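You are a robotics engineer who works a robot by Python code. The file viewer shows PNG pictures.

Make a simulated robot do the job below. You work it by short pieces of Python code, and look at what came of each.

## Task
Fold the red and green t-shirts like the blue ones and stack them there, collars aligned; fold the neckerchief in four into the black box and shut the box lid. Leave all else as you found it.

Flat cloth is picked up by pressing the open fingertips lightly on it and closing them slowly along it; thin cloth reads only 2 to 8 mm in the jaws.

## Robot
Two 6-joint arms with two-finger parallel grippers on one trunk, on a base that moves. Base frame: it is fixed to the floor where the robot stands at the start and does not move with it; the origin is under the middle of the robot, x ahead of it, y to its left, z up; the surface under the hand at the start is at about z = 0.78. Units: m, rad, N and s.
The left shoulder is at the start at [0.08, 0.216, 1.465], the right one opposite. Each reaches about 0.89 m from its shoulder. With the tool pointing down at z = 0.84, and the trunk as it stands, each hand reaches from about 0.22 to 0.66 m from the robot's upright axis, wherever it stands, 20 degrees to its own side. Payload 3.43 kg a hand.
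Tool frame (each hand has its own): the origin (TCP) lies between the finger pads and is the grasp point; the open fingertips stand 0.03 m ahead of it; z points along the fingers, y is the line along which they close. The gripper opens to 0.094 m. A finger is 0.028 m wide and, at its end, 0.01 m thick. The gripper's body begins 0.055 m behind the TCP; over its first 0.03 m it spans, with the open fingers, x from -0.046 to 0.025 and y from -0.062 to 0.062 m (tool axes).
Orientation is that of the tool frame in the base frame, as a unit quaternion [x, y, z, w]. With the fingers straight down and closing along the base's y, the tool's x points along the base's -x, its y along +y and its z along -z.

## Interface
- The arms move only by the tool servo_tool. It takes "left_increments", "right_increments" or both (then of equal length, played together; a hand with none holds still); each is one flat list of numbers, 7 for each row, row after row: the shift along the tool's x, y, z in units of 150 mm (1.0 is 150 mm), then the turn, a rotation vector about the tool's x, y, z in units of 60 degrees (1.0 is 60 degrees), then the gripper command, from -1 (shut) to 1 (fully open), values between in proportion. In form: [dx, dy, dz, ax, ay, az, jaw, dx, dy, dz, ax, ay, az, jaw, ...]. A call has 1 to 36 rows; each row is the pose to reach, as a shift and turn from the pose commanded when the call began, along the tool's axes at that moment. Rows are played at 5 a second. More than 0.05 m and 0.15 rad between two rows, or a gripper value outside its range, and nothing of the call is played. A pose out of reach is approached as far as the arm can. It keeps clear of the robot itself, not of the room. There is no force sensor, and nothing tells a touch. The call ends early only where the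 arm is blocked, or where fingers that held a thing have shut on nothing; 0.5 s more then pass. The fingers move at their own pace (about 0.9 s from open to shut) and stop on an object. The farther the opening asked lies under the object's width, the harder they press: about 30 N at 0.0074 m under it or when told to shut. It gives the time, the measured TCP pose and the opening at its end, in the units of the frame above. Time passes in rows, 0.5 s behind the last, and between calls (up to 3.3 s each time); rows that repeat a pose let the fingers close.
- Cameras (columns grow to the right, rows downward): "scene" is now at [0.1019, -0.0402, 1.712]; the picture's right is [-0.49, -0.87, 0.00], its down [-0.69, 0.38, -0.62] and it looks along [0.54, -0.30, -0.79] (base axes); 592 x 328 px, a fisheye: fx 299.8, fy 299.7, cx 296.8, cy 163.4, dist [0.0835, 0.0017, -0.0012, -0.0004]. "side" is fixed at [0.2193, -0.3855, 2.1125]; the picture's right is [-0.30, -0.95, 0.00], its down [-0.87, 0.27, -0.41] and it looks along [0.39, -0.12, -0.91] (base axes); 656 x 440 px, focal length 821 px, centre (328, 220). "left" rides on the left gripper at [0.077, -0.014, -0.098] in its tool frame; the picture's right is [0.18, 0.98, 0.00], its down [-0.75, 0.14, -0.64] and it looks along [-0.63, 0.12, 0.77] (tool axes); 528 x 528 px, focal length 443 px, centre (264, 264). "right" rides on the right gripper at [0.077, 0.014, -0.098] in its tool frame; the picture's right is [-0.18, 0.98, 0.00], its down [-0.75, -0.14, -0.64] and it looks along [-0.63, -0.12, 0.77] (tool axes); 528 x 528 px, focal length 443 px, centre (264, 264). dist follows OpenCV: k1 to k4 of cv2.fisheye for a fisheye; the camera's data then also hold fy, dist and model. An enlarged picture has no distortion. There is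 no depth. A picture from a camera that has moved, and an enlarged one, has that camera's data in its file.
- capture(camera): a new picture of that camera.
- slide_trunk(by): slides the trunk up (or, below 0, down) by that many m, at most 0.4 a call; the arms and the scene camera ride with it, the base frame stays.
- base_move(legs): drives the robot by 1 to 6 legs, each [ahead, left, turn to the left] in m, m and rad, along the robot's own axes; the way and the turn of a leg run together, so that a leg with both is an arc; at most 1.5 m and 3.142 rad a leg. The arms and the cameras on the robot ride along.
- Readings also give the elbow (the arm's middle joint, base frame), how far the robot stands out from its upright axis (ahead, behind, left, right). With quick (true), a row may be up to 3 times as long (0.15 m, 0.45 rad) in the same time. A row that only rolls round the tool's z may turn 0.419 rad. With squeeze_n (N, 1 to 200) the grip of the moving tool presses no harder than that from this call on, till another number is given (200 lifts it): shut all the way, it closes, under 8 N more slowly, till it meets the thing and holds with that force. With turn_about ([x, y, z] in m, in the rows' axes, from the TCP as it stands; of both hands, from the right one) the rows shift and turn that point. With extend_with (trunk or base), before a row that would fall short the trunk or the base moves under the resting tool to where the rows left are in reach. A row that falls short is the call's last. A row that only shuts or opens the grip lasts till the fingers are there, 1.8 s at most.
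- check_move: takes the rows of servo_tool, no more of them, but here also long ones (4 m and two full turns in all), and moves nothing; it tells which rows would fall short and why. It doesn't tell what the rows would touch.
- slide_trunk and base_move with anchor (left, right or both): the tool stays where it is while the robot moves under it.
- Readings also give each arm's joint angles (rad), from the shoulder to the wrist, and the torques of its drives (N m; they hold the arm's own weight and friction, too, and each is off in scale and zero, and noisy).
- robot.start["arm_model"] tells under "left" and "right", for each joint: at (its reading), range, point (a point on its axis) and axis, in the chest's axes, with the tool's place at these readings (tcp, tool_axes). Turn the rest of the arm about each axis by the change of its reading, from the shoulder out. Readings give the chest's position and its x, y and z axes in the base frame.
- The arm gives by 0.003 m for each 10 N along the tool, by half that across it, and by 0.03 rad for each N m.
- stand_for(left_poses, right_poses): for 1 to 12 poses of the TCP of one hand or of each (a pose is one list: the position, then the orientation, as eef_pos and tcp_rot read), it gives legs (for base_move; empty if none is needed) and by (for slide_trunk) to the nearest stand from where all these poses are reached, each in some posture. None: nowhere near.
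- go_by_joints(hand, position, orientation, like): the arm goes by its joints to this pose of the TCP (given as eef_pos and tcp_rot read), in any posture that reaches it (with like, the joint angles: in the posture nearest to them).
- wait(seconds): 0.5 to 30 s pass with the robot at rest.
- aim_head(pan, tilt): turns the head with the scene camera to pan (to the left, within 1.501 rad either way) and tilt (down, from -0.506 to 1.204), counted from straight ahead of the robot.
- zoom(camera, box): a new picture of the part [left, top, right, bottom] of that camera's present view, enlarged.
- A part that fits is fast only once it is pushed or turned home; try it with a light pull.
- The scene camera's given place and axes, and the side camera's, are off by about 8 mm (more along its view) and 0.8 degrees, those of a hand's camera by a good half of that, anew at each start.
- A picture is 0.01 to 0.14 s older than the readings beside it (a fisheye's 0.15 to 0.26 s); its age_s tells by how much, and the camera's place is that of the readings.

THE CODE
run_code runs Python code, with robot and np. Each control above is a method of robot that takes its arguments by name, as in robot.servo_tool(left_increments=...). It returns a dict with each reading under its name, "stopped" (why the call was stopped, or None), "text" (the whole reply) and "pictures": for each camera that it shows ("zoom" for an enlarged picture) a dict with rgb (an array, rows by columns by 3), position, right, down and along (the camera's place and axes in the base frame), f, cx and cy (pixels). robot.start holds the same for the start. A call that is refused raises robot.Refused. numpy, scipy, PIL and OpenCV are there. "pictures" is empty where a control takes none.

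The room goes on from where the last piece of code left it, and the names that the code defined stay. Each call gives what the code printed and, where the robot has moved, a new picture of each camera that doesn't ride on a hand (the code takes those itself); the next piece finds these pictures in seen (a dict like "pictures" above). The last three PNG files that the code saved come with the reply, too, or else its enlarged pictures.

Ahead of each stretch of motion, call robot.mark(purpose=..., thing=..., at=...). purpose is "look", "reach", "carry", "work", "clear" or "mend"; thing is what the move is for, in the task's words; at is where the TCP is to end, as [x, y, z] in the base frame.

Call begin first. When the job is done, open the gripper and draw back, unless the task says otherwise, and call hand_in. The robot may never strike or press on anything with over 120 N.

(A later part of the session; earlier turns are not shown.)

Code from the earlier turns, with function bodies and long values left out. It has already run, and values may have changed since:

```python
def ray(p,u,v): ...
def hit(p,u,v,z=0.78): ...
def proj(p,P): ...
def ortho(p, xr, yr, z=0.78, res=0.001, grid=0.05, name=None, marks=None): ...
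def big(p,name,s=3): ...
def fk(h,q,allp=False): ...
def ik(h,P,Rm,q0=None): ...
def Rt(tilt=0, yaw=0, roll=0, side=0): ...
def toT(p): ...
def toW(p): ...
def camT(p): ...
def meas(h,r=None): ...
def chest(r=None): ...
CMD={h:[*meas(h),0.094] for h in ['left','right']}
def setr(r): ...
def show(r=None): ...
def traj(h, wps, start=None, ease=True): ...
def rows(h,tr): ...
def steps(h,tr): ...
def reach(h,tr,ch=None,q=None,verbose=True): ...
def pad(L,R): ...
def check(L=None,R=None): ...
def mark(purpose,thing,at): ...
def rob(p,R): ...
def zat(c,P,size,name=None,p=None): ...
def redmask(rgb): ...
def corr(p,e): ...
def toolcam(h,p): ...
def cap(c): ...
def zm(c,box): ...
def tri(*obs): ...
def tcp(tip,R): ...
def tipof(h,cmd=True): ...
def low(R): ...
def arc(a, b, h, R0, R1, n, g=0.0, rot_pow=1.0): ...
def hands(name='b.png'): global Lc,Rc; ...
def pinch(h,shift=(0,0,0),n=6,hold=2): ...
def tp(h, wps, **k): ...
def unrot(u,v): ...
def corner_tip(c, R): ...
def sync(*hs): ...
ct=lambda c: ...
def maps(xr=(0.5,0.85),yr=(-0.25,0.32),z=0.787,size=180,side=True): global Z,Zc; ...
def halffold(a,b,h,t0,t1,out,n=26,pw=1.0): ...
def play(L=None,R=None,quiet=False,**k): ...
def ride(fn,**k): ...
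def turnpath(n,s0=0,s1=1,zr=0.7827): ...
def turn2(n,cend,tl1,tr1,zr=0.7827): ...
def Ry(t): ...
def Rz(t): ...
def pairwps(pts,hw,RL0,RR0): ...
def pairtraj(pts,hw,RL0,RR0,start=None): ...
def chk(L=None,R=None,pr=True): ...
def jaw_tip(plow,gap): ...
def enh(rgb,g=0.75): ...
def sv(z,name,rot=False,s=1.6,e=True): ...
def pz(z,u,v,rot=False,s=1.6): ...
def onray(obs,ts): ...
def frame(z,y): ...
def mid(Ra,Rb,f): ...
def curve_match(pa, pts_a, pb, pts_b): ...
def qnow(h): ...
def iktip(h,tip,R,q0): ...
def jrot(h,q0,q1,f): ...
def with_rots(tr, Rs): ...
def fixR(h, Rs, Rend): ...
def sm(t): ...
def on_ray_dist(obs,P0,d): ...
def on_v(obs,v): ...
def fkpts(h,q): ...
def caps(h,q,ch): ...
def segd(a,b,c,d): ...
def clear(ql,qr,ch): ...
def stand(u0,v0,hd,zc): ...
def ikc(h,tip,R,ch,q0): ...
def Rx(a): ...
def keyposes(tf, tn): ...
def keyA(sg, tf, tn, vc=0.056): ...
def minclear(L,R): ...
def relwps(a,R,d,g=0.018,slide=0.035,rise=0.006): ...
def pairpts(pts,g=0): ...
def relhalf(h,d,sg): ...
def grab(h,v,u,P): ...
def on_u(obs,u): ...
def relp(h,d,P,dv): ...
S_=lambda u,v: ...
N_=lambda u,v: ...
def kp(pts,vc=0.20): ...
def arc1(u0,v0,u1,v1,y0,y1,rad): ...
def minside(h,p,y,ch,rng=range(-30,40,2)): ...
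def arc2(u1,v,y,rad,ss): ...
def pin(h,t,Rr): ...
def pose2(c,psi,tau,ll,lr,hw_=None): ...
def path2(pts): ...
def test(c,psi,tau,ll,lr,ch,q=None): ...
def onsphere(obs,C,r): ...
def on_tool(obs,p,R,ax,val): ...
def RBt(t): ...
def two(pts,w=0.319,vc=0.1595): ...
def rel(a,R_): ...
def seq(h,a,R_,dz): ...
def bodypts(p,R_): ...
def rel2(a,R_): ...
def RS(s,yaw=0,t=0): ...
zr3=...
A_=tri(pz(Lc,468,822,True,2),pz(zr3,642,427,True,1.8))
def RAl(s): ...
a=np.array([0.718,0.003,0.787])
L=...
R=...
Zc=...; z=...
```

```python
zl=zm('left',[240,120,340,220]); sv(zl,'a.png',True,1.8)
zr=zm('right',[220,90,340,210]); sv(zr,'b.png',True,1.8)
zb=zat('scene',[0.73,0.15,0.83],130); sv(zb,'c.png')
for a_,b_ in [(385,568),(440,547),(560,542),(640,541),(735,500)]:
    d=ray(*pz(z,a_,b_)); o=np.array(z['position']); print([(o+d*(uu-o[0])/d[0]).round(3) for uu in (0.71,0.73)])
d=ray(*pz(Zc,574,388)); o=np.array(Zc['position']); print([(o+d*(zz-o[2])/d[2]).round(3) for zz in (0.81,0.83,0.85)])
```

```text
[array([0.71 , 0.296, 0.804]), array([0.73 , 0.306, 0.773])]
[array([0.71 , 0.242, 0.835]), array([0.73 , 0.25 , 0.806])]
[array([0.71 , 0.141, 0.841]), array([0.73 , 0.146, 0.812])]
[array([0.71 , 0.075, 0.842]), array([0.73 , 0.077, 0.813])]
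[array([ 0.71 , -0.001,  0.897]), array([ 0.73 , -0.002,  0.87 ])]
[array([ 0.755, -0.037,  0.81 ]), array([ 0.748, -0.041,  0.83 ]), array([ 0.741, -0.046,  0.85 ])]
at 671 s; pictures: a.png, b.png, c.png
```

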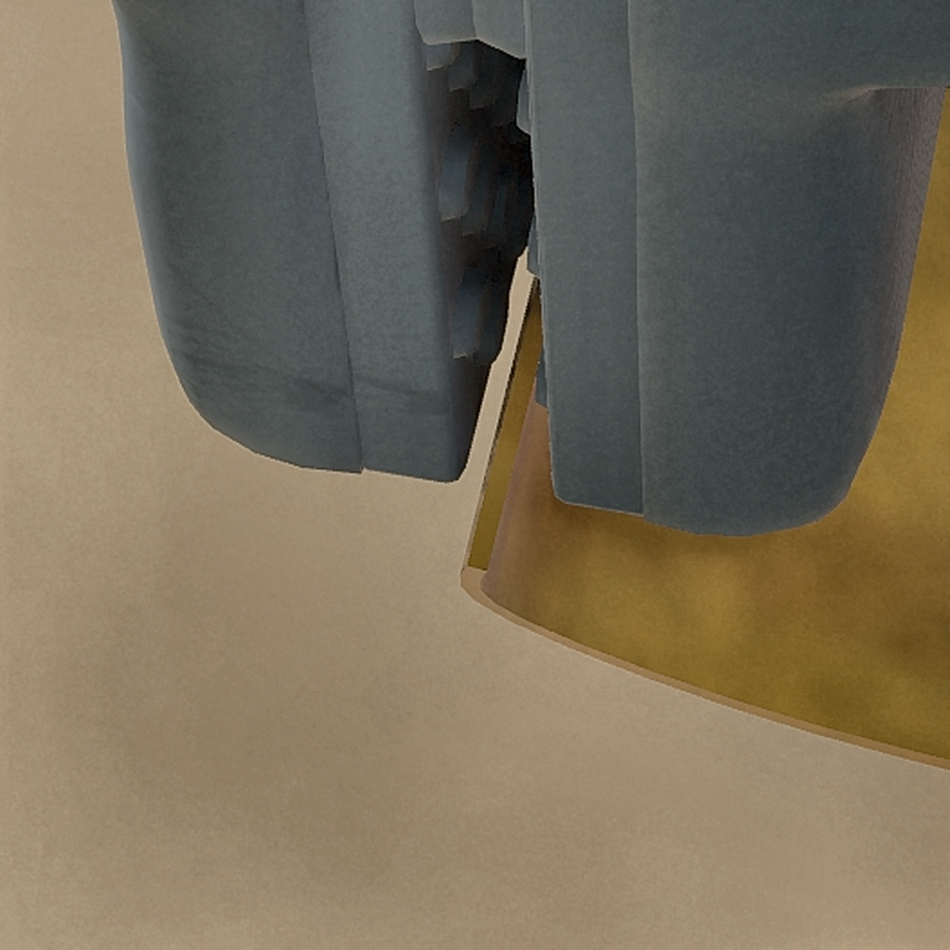

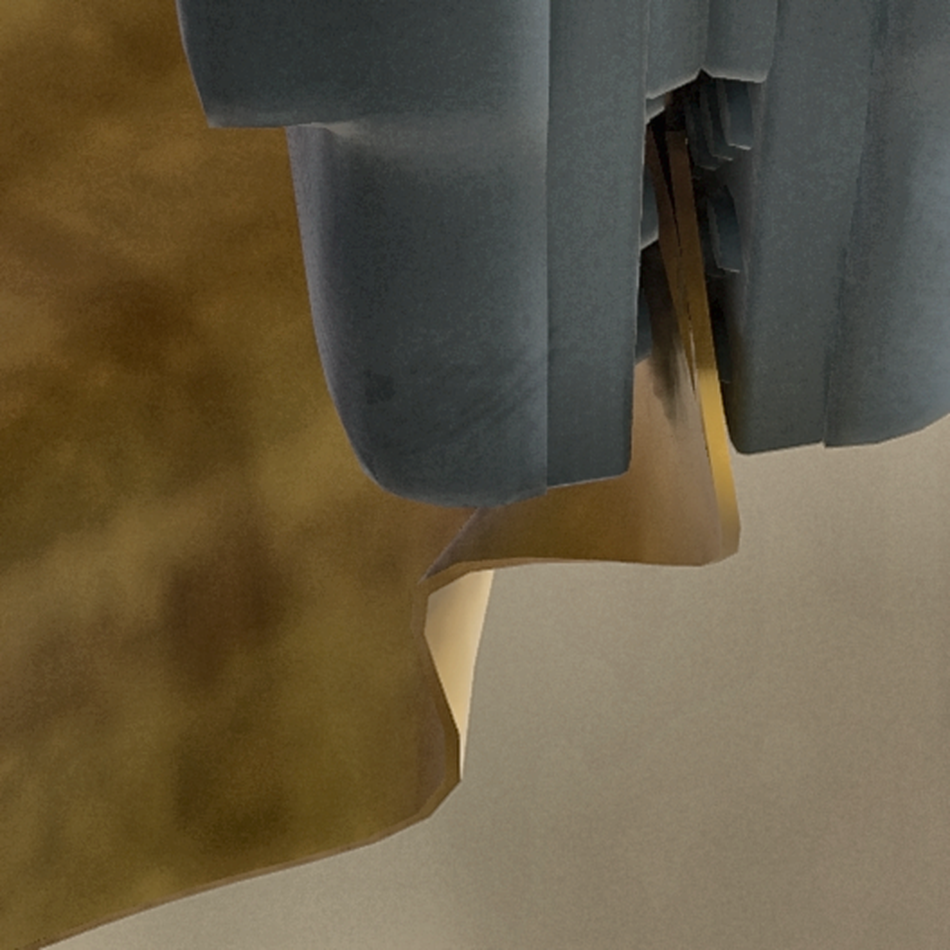

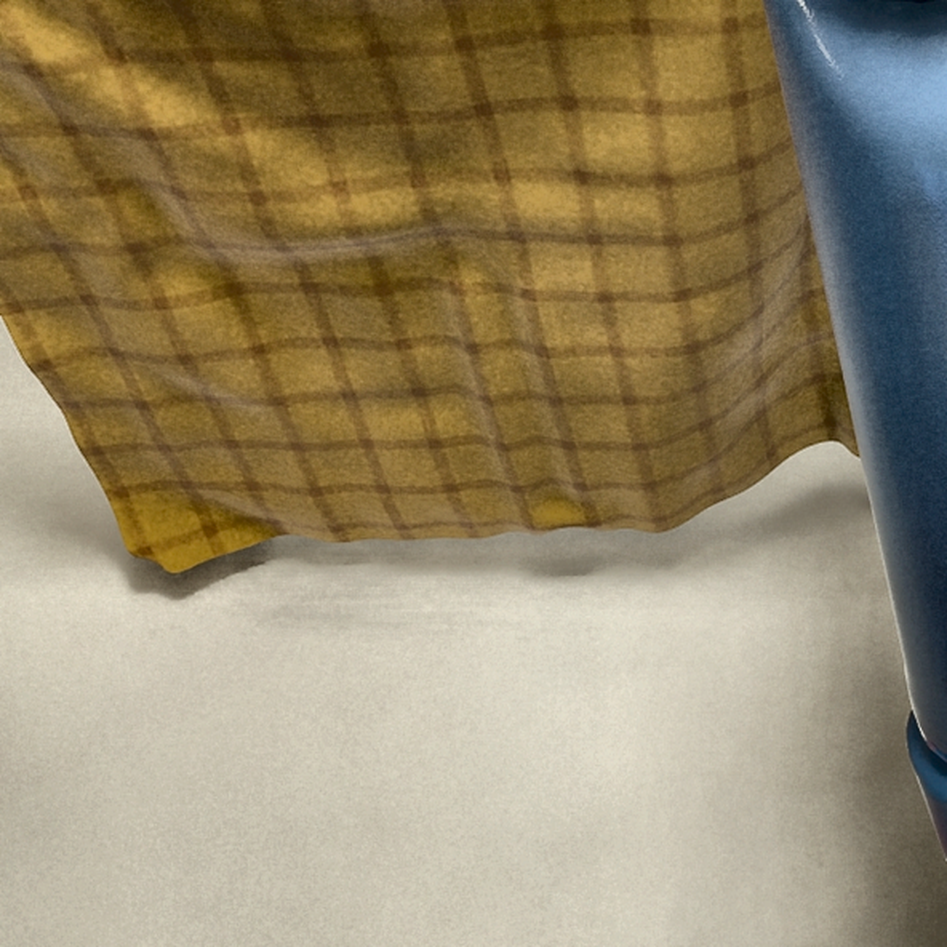

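```python
sync()
def two2(pts,w=0.329,vc=0.16):
    Lw=[];Rw=[]
    for u,z,t,du,dz,n in pts:
        Lw.append((np.array([u+du,vc+w/2,z+dz]),Ry(t)@Rt(0,-90),0,n)); Rw.append((np.array([u,vc-w/2,z]),Ry(t)@Rt(0,90),0,n))
    return Lw,Rw
Lw,Rw=two2([(0.752,1.145,50,0,0.018,4),(0.70,1.118,48,0,0.018,3),(0.63,1.088,47,0,0.018,4),(0.565,1.028,40,-0.003,0.017,4)])
L=tp('left',Lw); R=tp('right',Rw)
if chk(L,R):
    mark('work','neckerchief',R[-1][0])
    play(L,R); hands(); maps((0.42,0.80),(-0.08,0.40),0.783,190,side=False); Zc=zm('side',[0,290,150,440]); sv(Zc,'c.png')
```

```text
left hand would fall short: row 14, 15 (row 14: joint 3 at its end (1 is at the shoulder); short by 0.013 m and 0.017 rad; the last pose is in reach with the trunk moved by 0.05 m; with extend_with the robot looks for a place from which the rows are in reach)
at 671 s; pictures: scene, side
```

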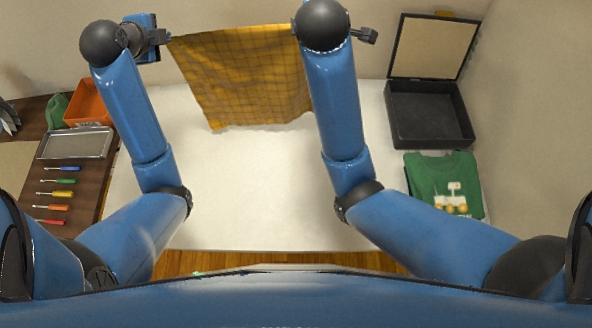

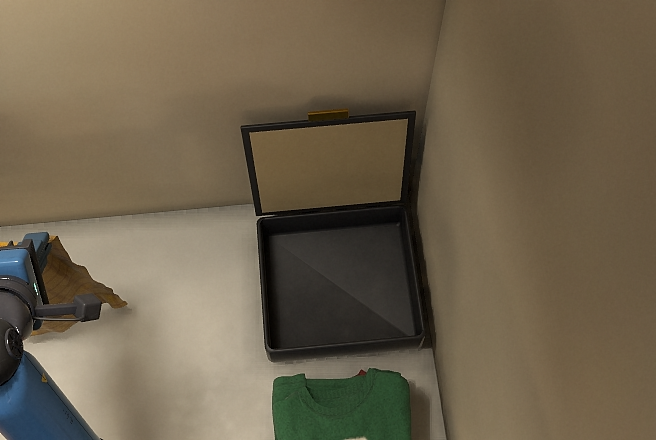

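```python
Lw,Rw=two2([(0.775,1.145,48,0,0.018,4),(0.725,1.118,46,0,0.018,3),(0.655,1.088,45,0,0.018,4),(0.582,1.02,39,-0.003,0.017,4)])
L=tp('left',Lw); R=tp('right',Rw)
if chk(L,R):
    mark('work','neckerchief',R[-1][0])
    play(L,R); hands(); maps((0.42,0.80),(-0.08,0.40),0.783,190,side=False); Zc=zm('side',[0,290,150,440]); sv(Zc,'c.png')
```

```text
every row is in reach
left at [0.5598 0.3229 1.0601] off cmd [-0.3 -1.6 -0.2] rot err [-0.7 -0.3 -0.3] gap 0.0018 tq [2.62, 8.22, -0.37, 4.74, 0.14, 0.4, 0.29]
right at [ 0.5631 -0.0063  1.0433] off cmd [-0.  -1.8 -0. ] rot err [-0.3 -0.3 -0.2] gap 0.0025 tq [-0.02, 9.83, -0.09, 6.2, -0.16, 0.6, -0.04]
stopped None | chest [0.105 0.031 1.333] clock 674.5
at 675 s; pictures: scene, side, b.png, a.png, c.png
```

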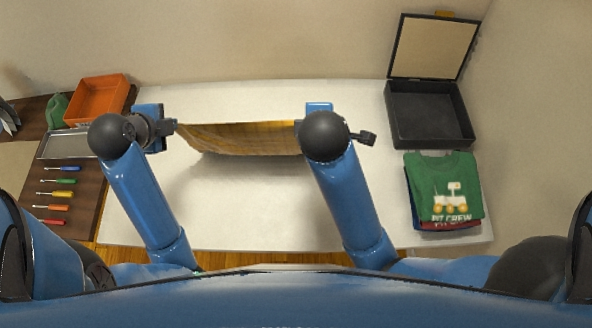

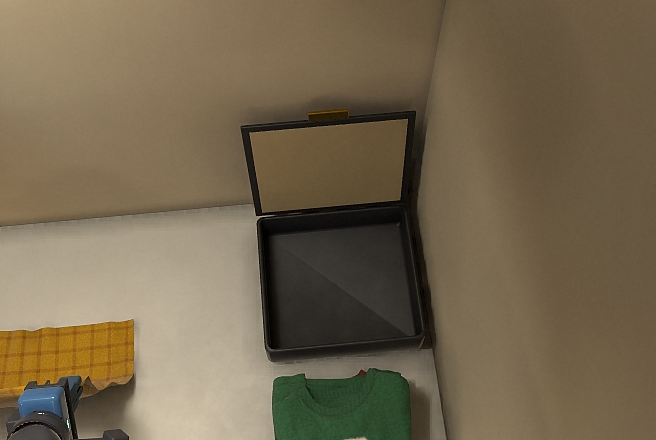

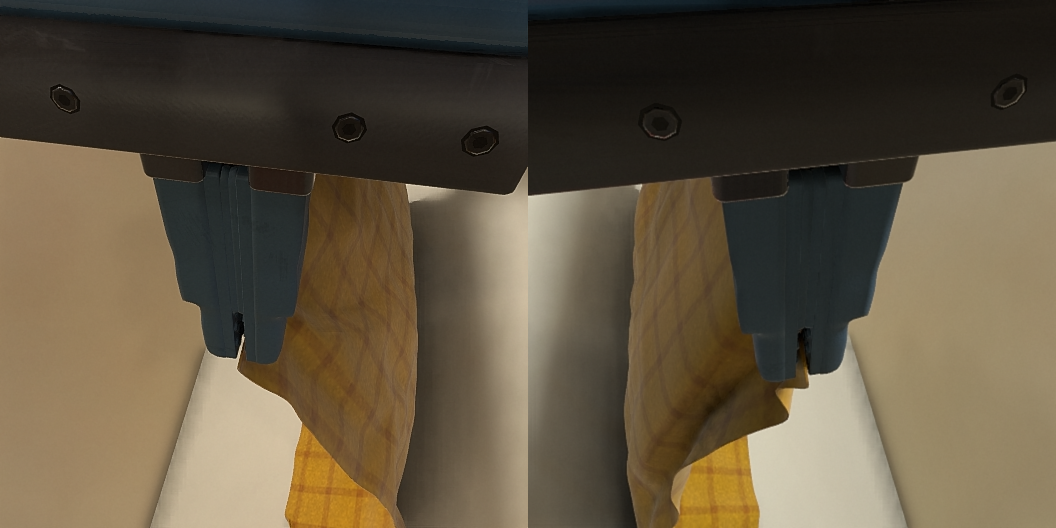

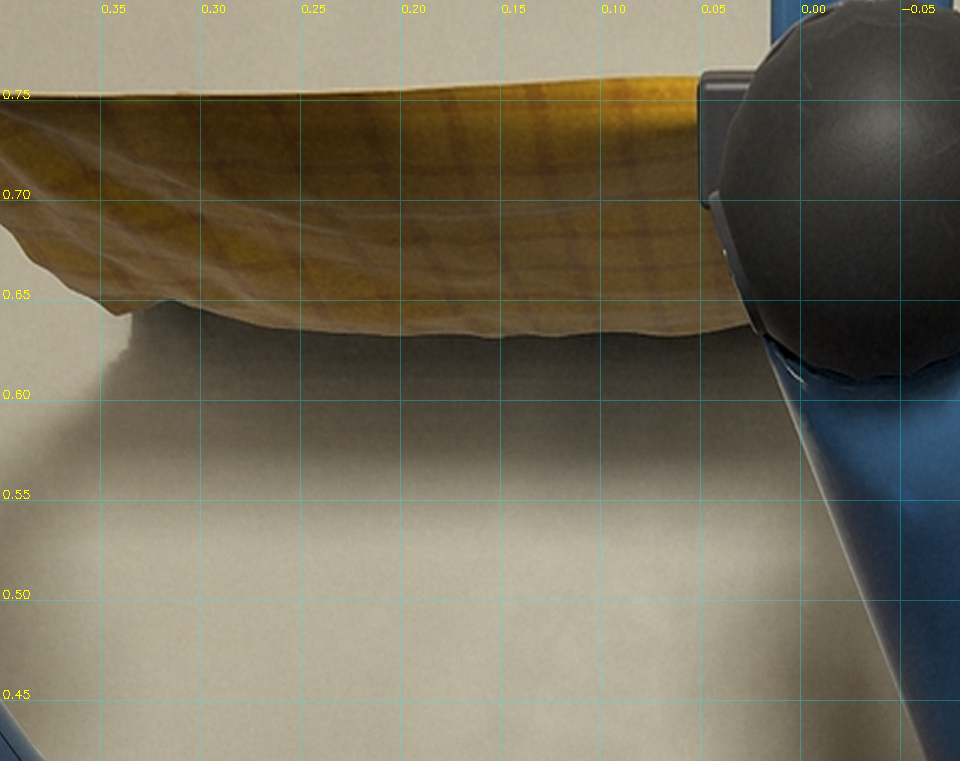

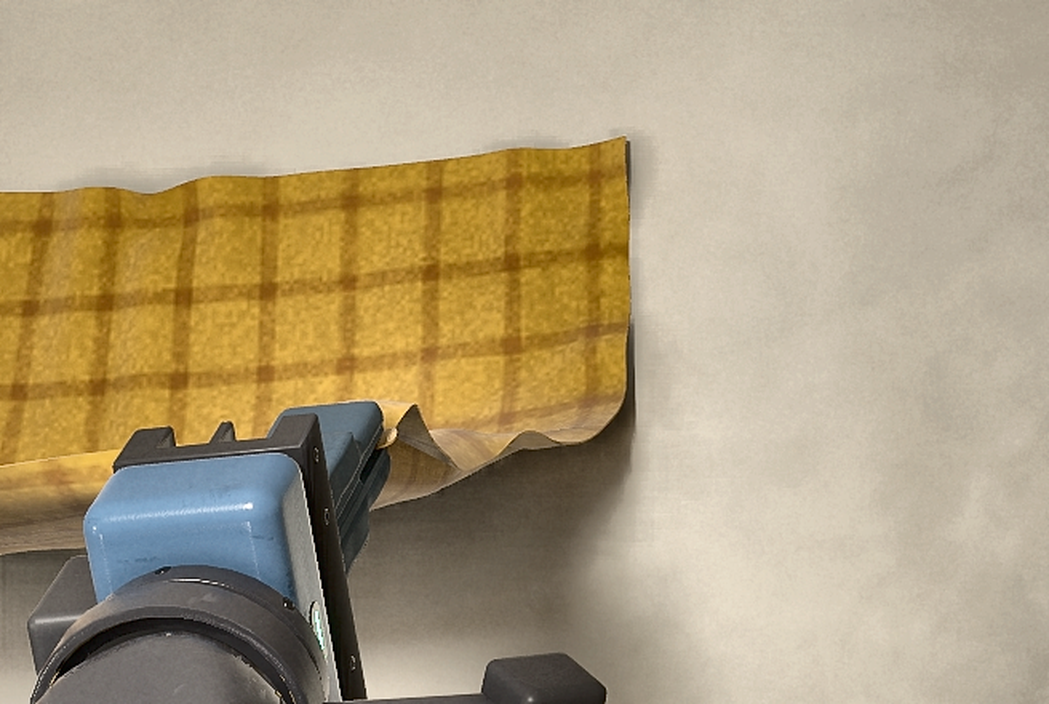

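```python
Lw,Rw=two2([(0.522,0.958,30,-0.004,0.016,5)],vc=0.158)
L=tp('left',Lw); R=tp('right',Rw)
if chk(L,R):
    mark('work','neckerchief',R[-1][0])
    play(L,R); hands(); maps((0.42,0.80),(-0.08,0.40),0.783,190,side=False); Zc=zm('side',[0,290,150,440]); sv(Zc,'c.png')
```

```text
every row is in reach
left at [0.5023 0.3202 1.0001] off cmd [-0.7 -2.3  0.1] rot err [-0.7  0.3 -0.1] gap 0.0018 tq [2.76, 4.8, -0.35, 6.12, 0.33, 0.28, 0.24]
right at [ 0.5072 -0.0079  0.9843] off cmd [ 0.2 -1.4  0.3] rot err [-0.4 -0.2 -0.3] gap 0.0025 tq [0.0, 6.88, -0.12, 6.66, -0.17, 0.59, -0.05]
stopped None | chest [0.105 0.031 1.333] clock 676.6
at 678 s; pictures: scene, side, b.png, a.png, c.png
```

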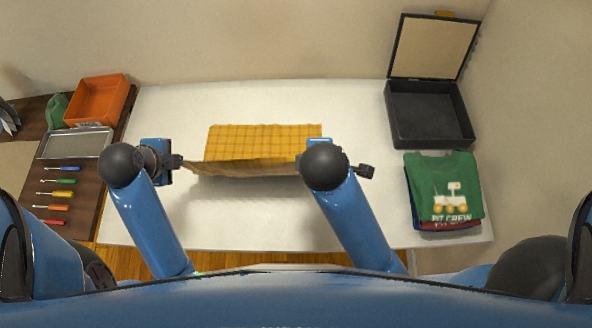

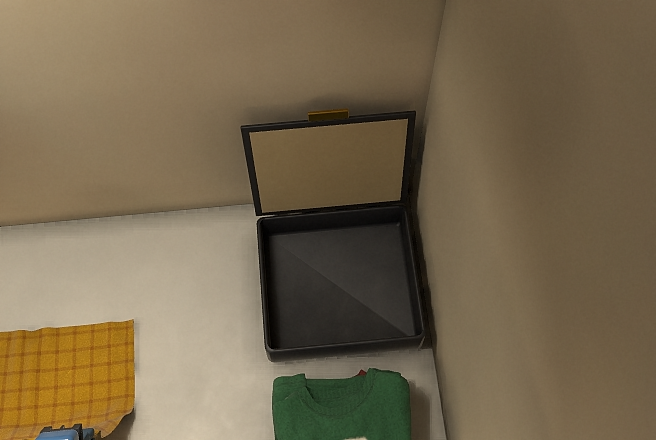

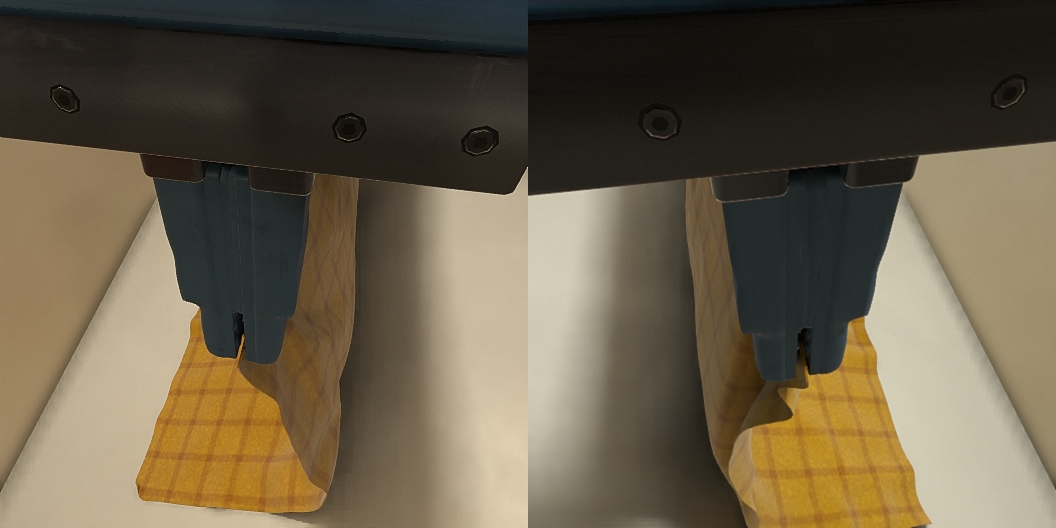

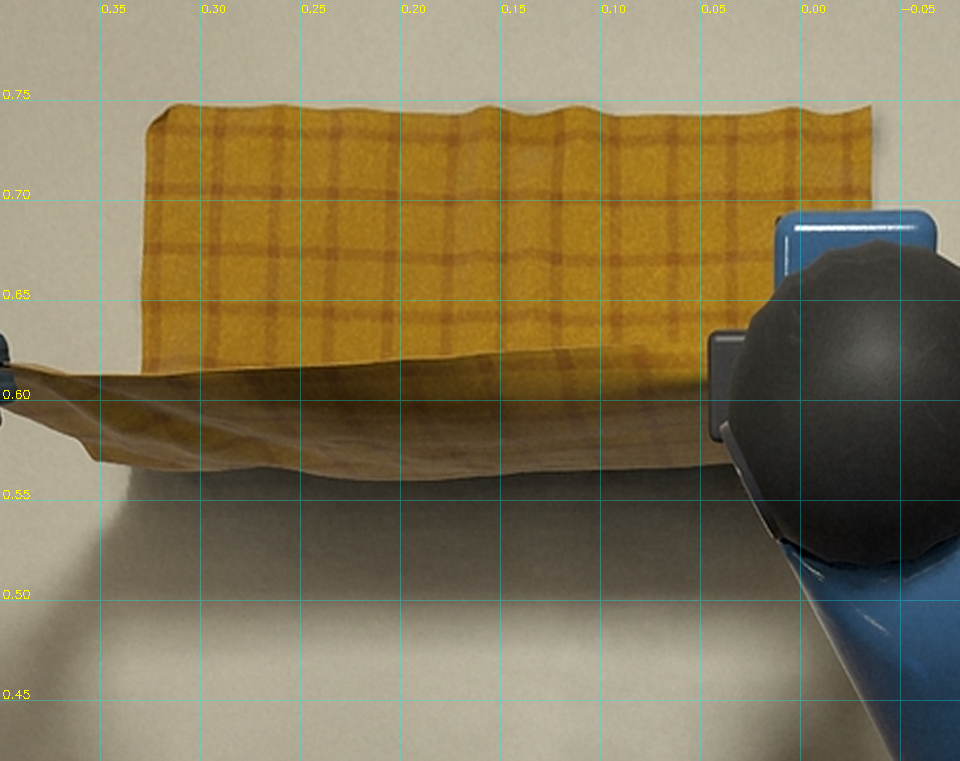

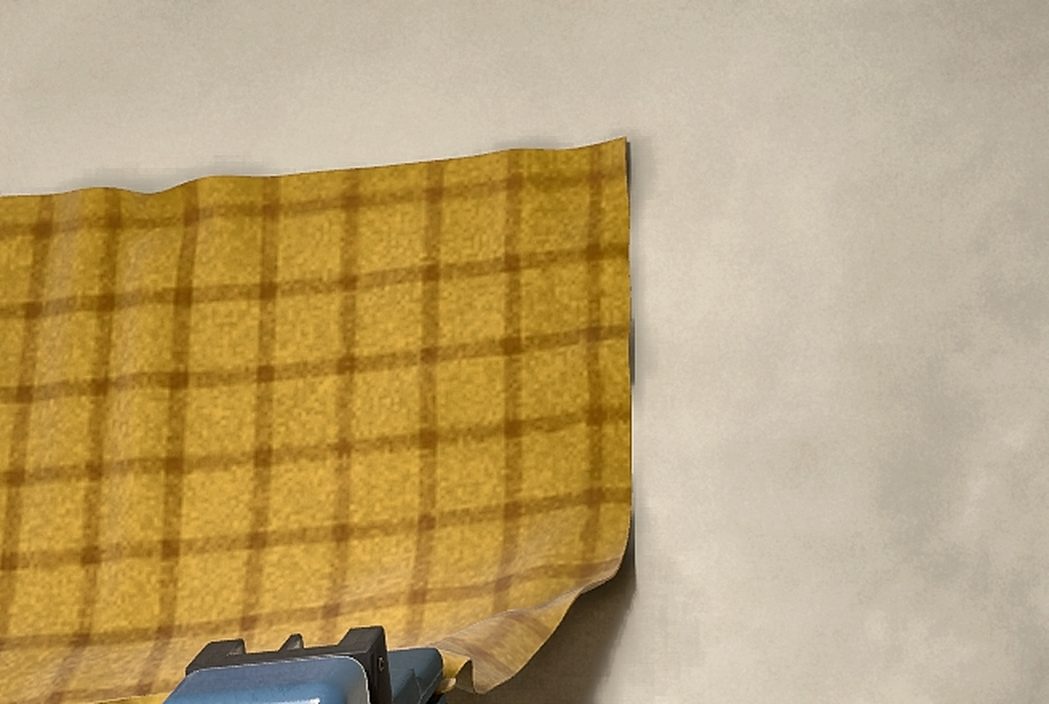

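```python
Lw,Rw=two2([(0.535,0.925,24,0,0.015,3),(0.575,0.893,16,0.004,0.013,3),(0.62,0.862,8,0.008,0.010,3)],vc=0.151)
L=tp('left',Lw); R=tp('right',Rw)
if chk(L,R):
    mark('work','neckerchief',R[-1][0])
    play(L,R); hands(); maps((0.42,0.80),(-0.08,0.40),0.785,190,side=False); zs=zat('scene',[0.58,-0.01,0.80],60); sv(zs,'c.png')
```

```text
every row is in reach
left at [0.6233 0.3116 0.9019] off cmd [-0.5 -3.9  0.2] rot err [-1.   0.2  0.2] gap 0.0018 tq [3.19, 12.63, -0.16, 7.05, 0.09, 0.05, 0.23]
right at [ 0.6158 -0.0164  0.8923] off cmd [-0.1 -2.9  0.6] rot err [-0.2  0.1 -0. ] gap 0.0025 tq [-0.98, 12.66, -0.01, 7.67, -0.11, 0.15, 0.03]
stopped None | chest [0.105 0.031 1.333] clock 680.3
at 680 s; pictures: scene, side, b.png, a.png, c.png
```

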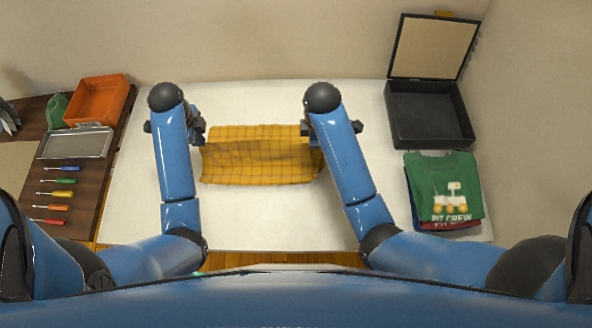

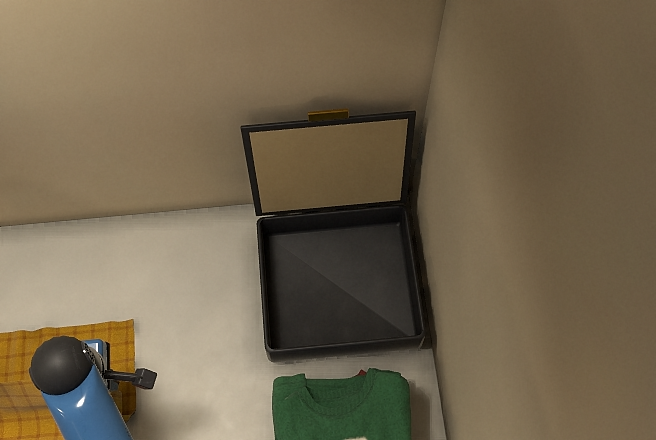

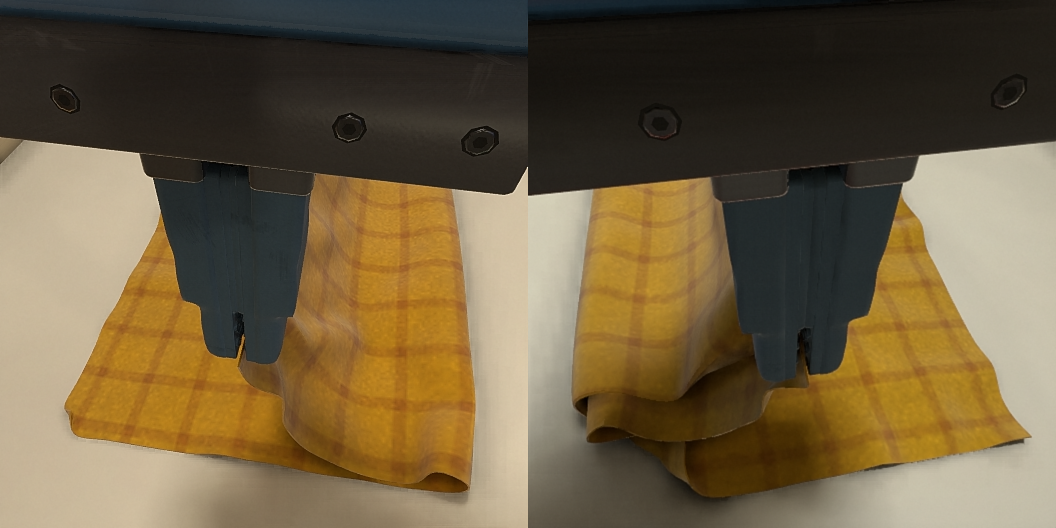

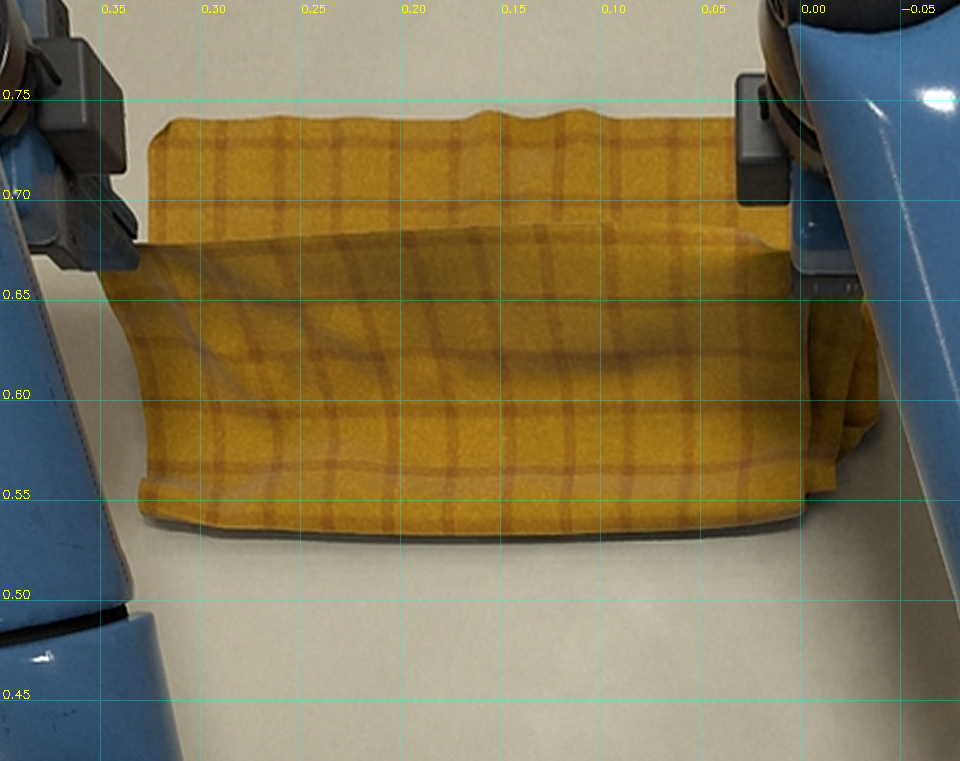

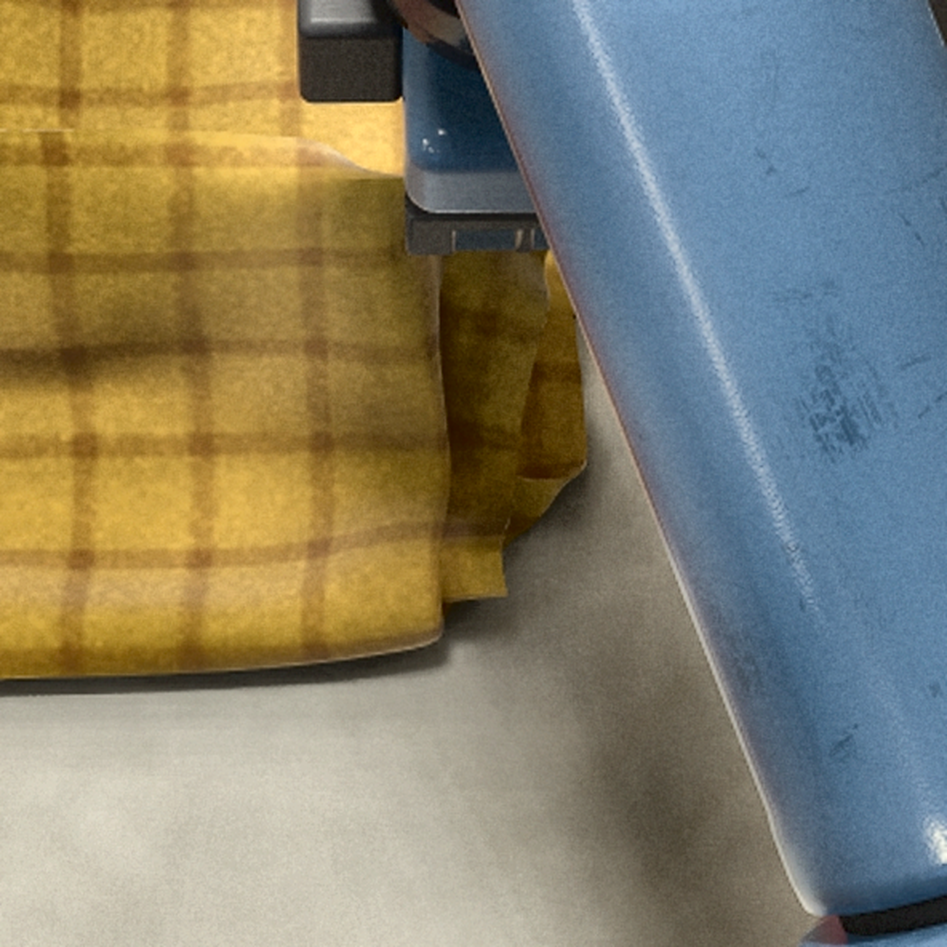

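```python
Lw,Rw=two2([(0.575,0.915,18,0.002,0.014,3),(0.525,0.955,29,-0.004,0.016,3),(0.495,0.93,27,-0.005,0.015,3),(0.468,0.895,24,-0.005,0.015,3),(0.465,0.865,18,-0.003,0.015,3),(0.50,0.852,14,0.003,0.013,3)],vc=0.152)
L=tp('left',Lw); R=tp('right',Rw)
if chk(L,R):
    mark('mend','neckerchief',R[-1][0])
    play(L,R); hands(); maps((0.40,0.80),(-0.08,0.40),0.785,190,side=False); sv(Rc,'c.png',True,2.0)
```

```text
every row is in reach
left at [0.4948 0.3123 0.8949] off cmd [-1.  -4.2  0.8] rot err [-1.  -0.1 -0.1] gap 0.0018 tq [3.16, 4.8, -0.52, 7.2, 0.13, 0.14, 0.26]
right at [ 0.4933 -0.0143  0.8815] off cmd [ 0.5 -1.8  0.4] rot err [-0.3  0.  -0.1] gap 0.0025 tq [-0.92, 6.77, -0.13, 7.7, -0.17, 0.33, 0.04]
stopped None | chest [0.105 0.031 1.333] clock 684.5
at 685 s; pictures: scene, side, b.png, a.png, c.png
```

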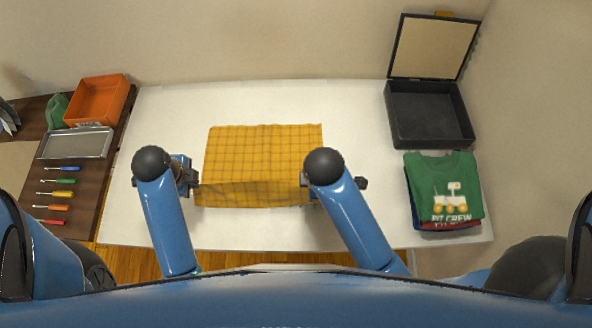

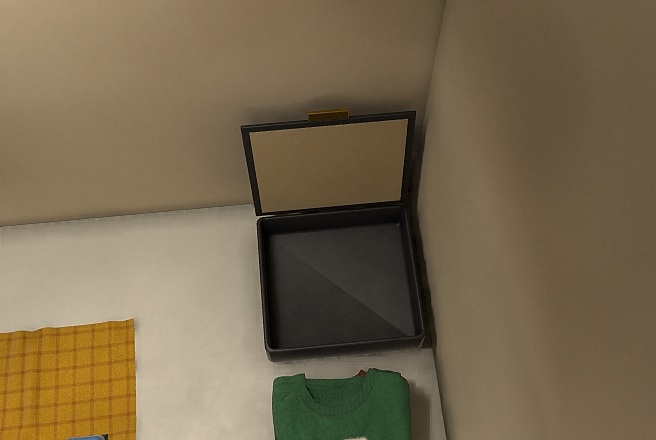

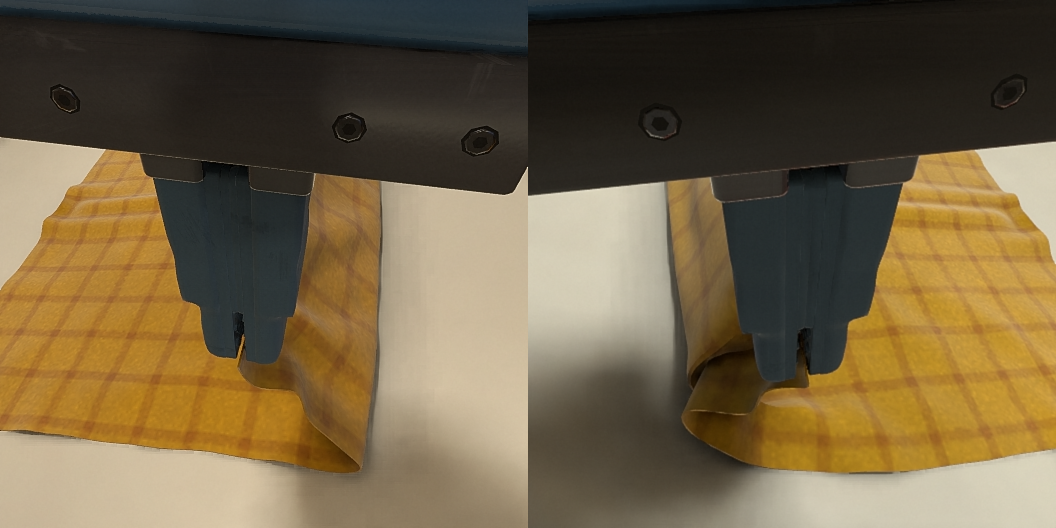

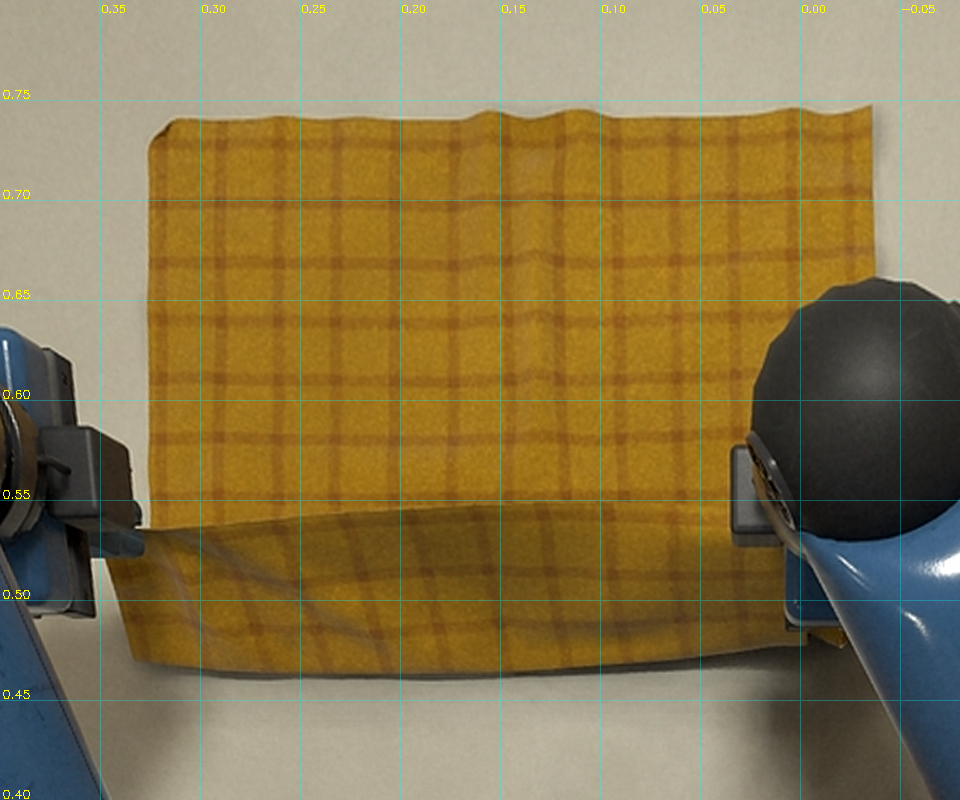

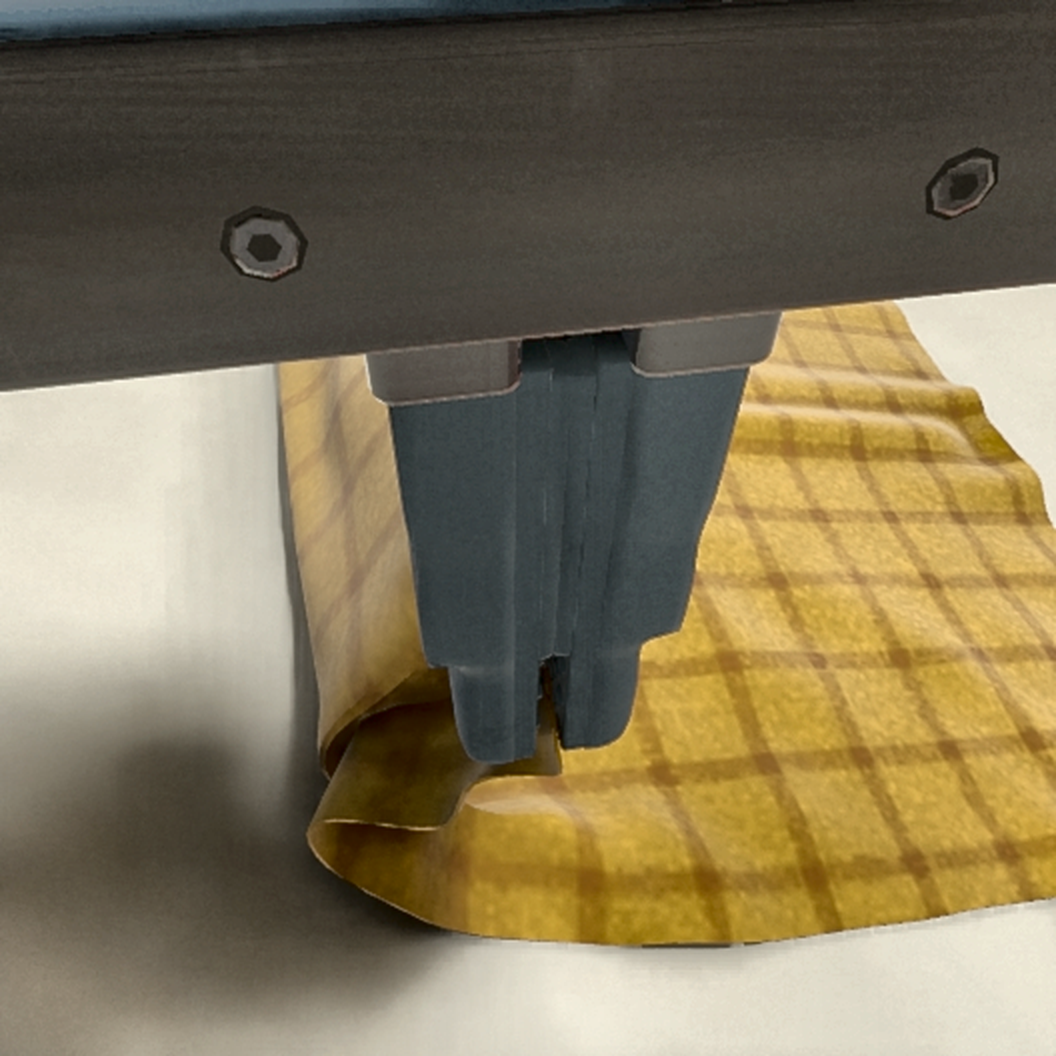

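```python
Lw,Rw=two2([(0.55,0.855,9,0.008,0.009,3),(0.62,0.848,2,0.011,0.005,4),(0.68,0.818,-5,0.013,0.001,4),(0.706,0.797,-9,0.014,-0.002,3)],w=0.331,vc=0.151)
L=tp('left',Lw); R=tp('right',Rw)
if chk(L,R):
    mark('work','neckerchief',R[-1][0])
    play(L,R); hands(); maps((0.45,0.80),(-0.08,0.40),0.785,190,side=False); zs=zat('scene',[0.62,0.0,0.79],60); sv(zs,'c.png')
```

```text
every row is in reach
left at [0.724  0.3108 0.8245] off cmd [-0.7 -5.7 -0.1] rot err [-0.8 -0.2 -0.2] gap 0.0018 tq [2.85, 20.36, 0.24, 7.04, 0.01, -0.49, 0.17]
right at [ 0.7113 -0.0175  0.827 ] off cmd [ 0.6 -3.   0.4] rot err [-0.1 -0.2 -0.2] gap 0.0025 tq [-0.97, 19.37, -0.09, 7.47, 0.01, -0.13, 0.08]
stopped None | chest [0.105 0.031 1.333] clock 692.3
at 692 s; pictures: scene, side, b.png, a.png, c.png
```

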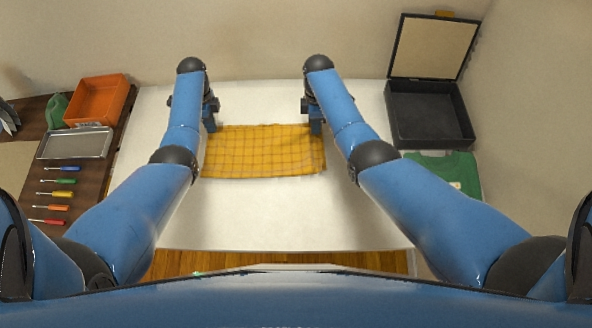

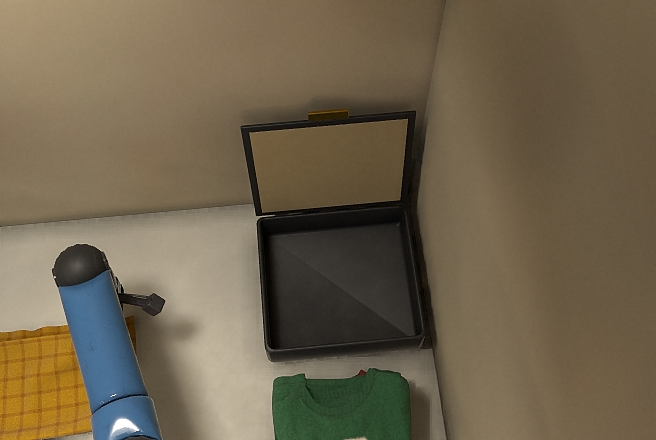

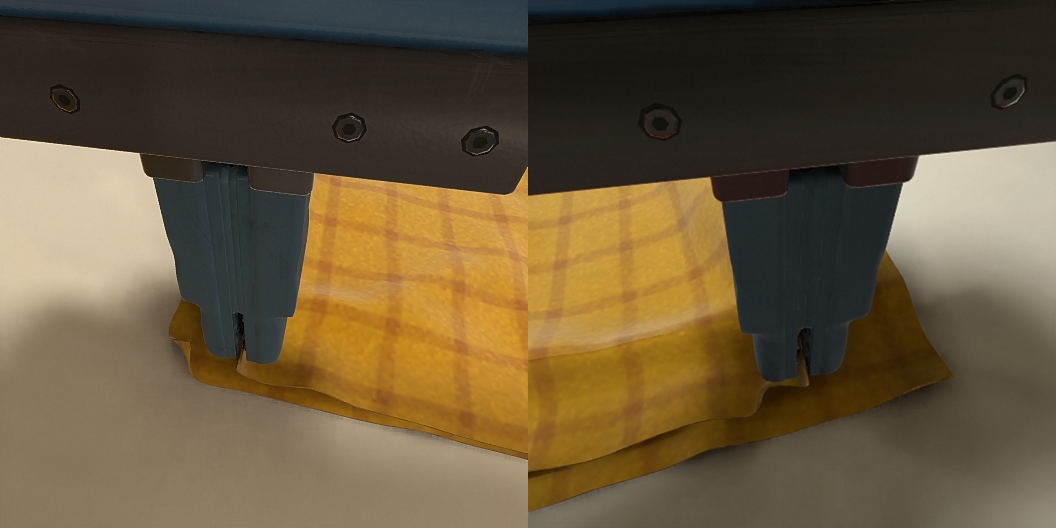

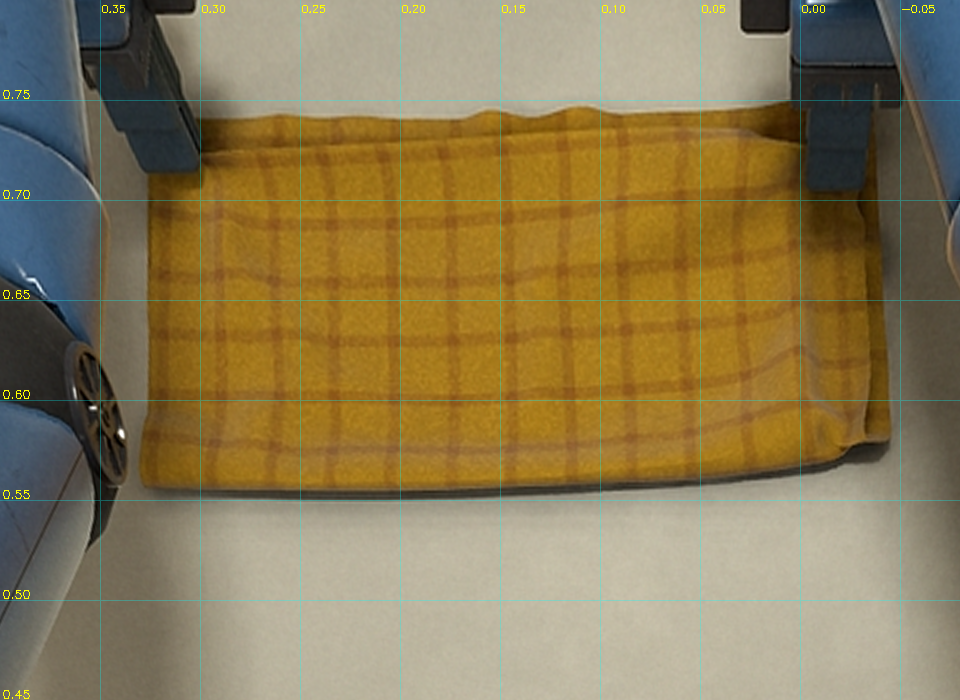

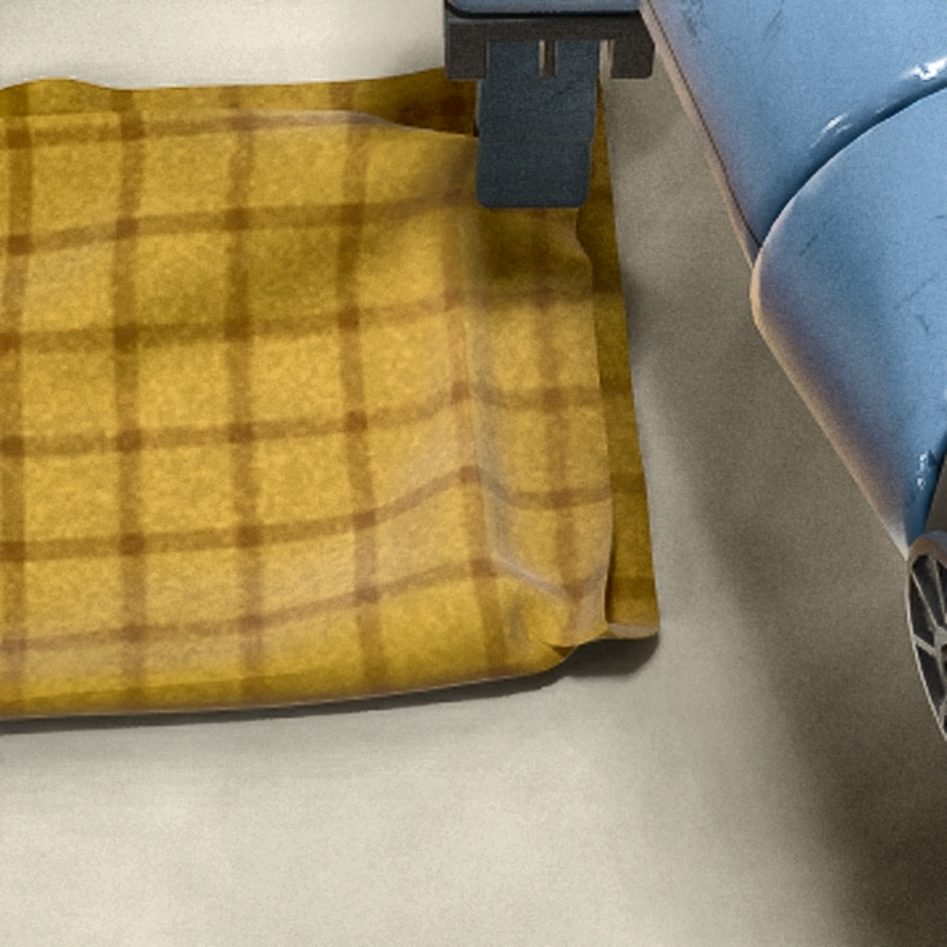

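```python
RL0=CMD['left'][1].copy(); RR0=CMD['right'][1].copy(); aL=tipof('left'); aR=tipof('right')
RLm=Rt(21,0); RRm=Rt(-13,180)
def rel(a,R_): return [(a+[-0.002,0,-0.003],R_,0,2),(a+[0.008,0,-0.003],R_,0.022,3),(a+[0.013,0,0.004],R_,0.024,2),(a+[0.014,0,0.035],R_,0.028,3)]
L=tp('left',rel(aL,RL0)+[(np.array([0.62,0.25,0.865]),Ry(12)@Rt(0,-45),0.035,5),(np.array([0.538,0.148,0.835]),RLm,0.042,6)])
R=tp('right',rel(aR,RR0)+[(np.array([0.715,0.06,0.85]),Ry(5)@Rt(0,130),0.035,5),(np.array([0.708,0.146,0.825]),RRm,0.042,6)])
minclear(L,R)
if chk(L,R):
    mark('reach','neckerchief',R[-1][0]+[0.042,0,0])
    play(L,R,quiet=True); ride(robot.base_move,legs=[[0.042,0,0]]); show()
    hands(); maps((0.45,0.80),(-0.08,0.40),0.785,190,side=False); sv(Rc,'c.png',True,2.0)
```

```text
clear [0.22 0.22 0.22 0.23 0.23 0.23 0.23 0.23 0.23 0.23 0.22 0.19 0.16 0.14
 0.12 0.1  0.07 0.05 0.03 0.02 0.02] ik 0.0
every row is in reach
left at [0.5692 0.143  0.866 ] off cmd [0. 0. 0.] rot err [-1.1  0.2 -0.1] gap 0.0415 tq [2.52, 6.06, 0.16, 7.18, 0.01, 0.15, 0.23]
right at [0.7445 0.1426 0.8538] off cmd [0. 0. 0.] rot err [-0.5  0.  -0.4] gap 0.0413 tq [-0.72, 19.6, -0.15, 7.82, -0.11, 0.15, 0.02]
stopped None | chest [0.148 0.03  1.333] clock 700.3
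at 700 s; pictures: scene, side, b.png, a.png, c.png
```

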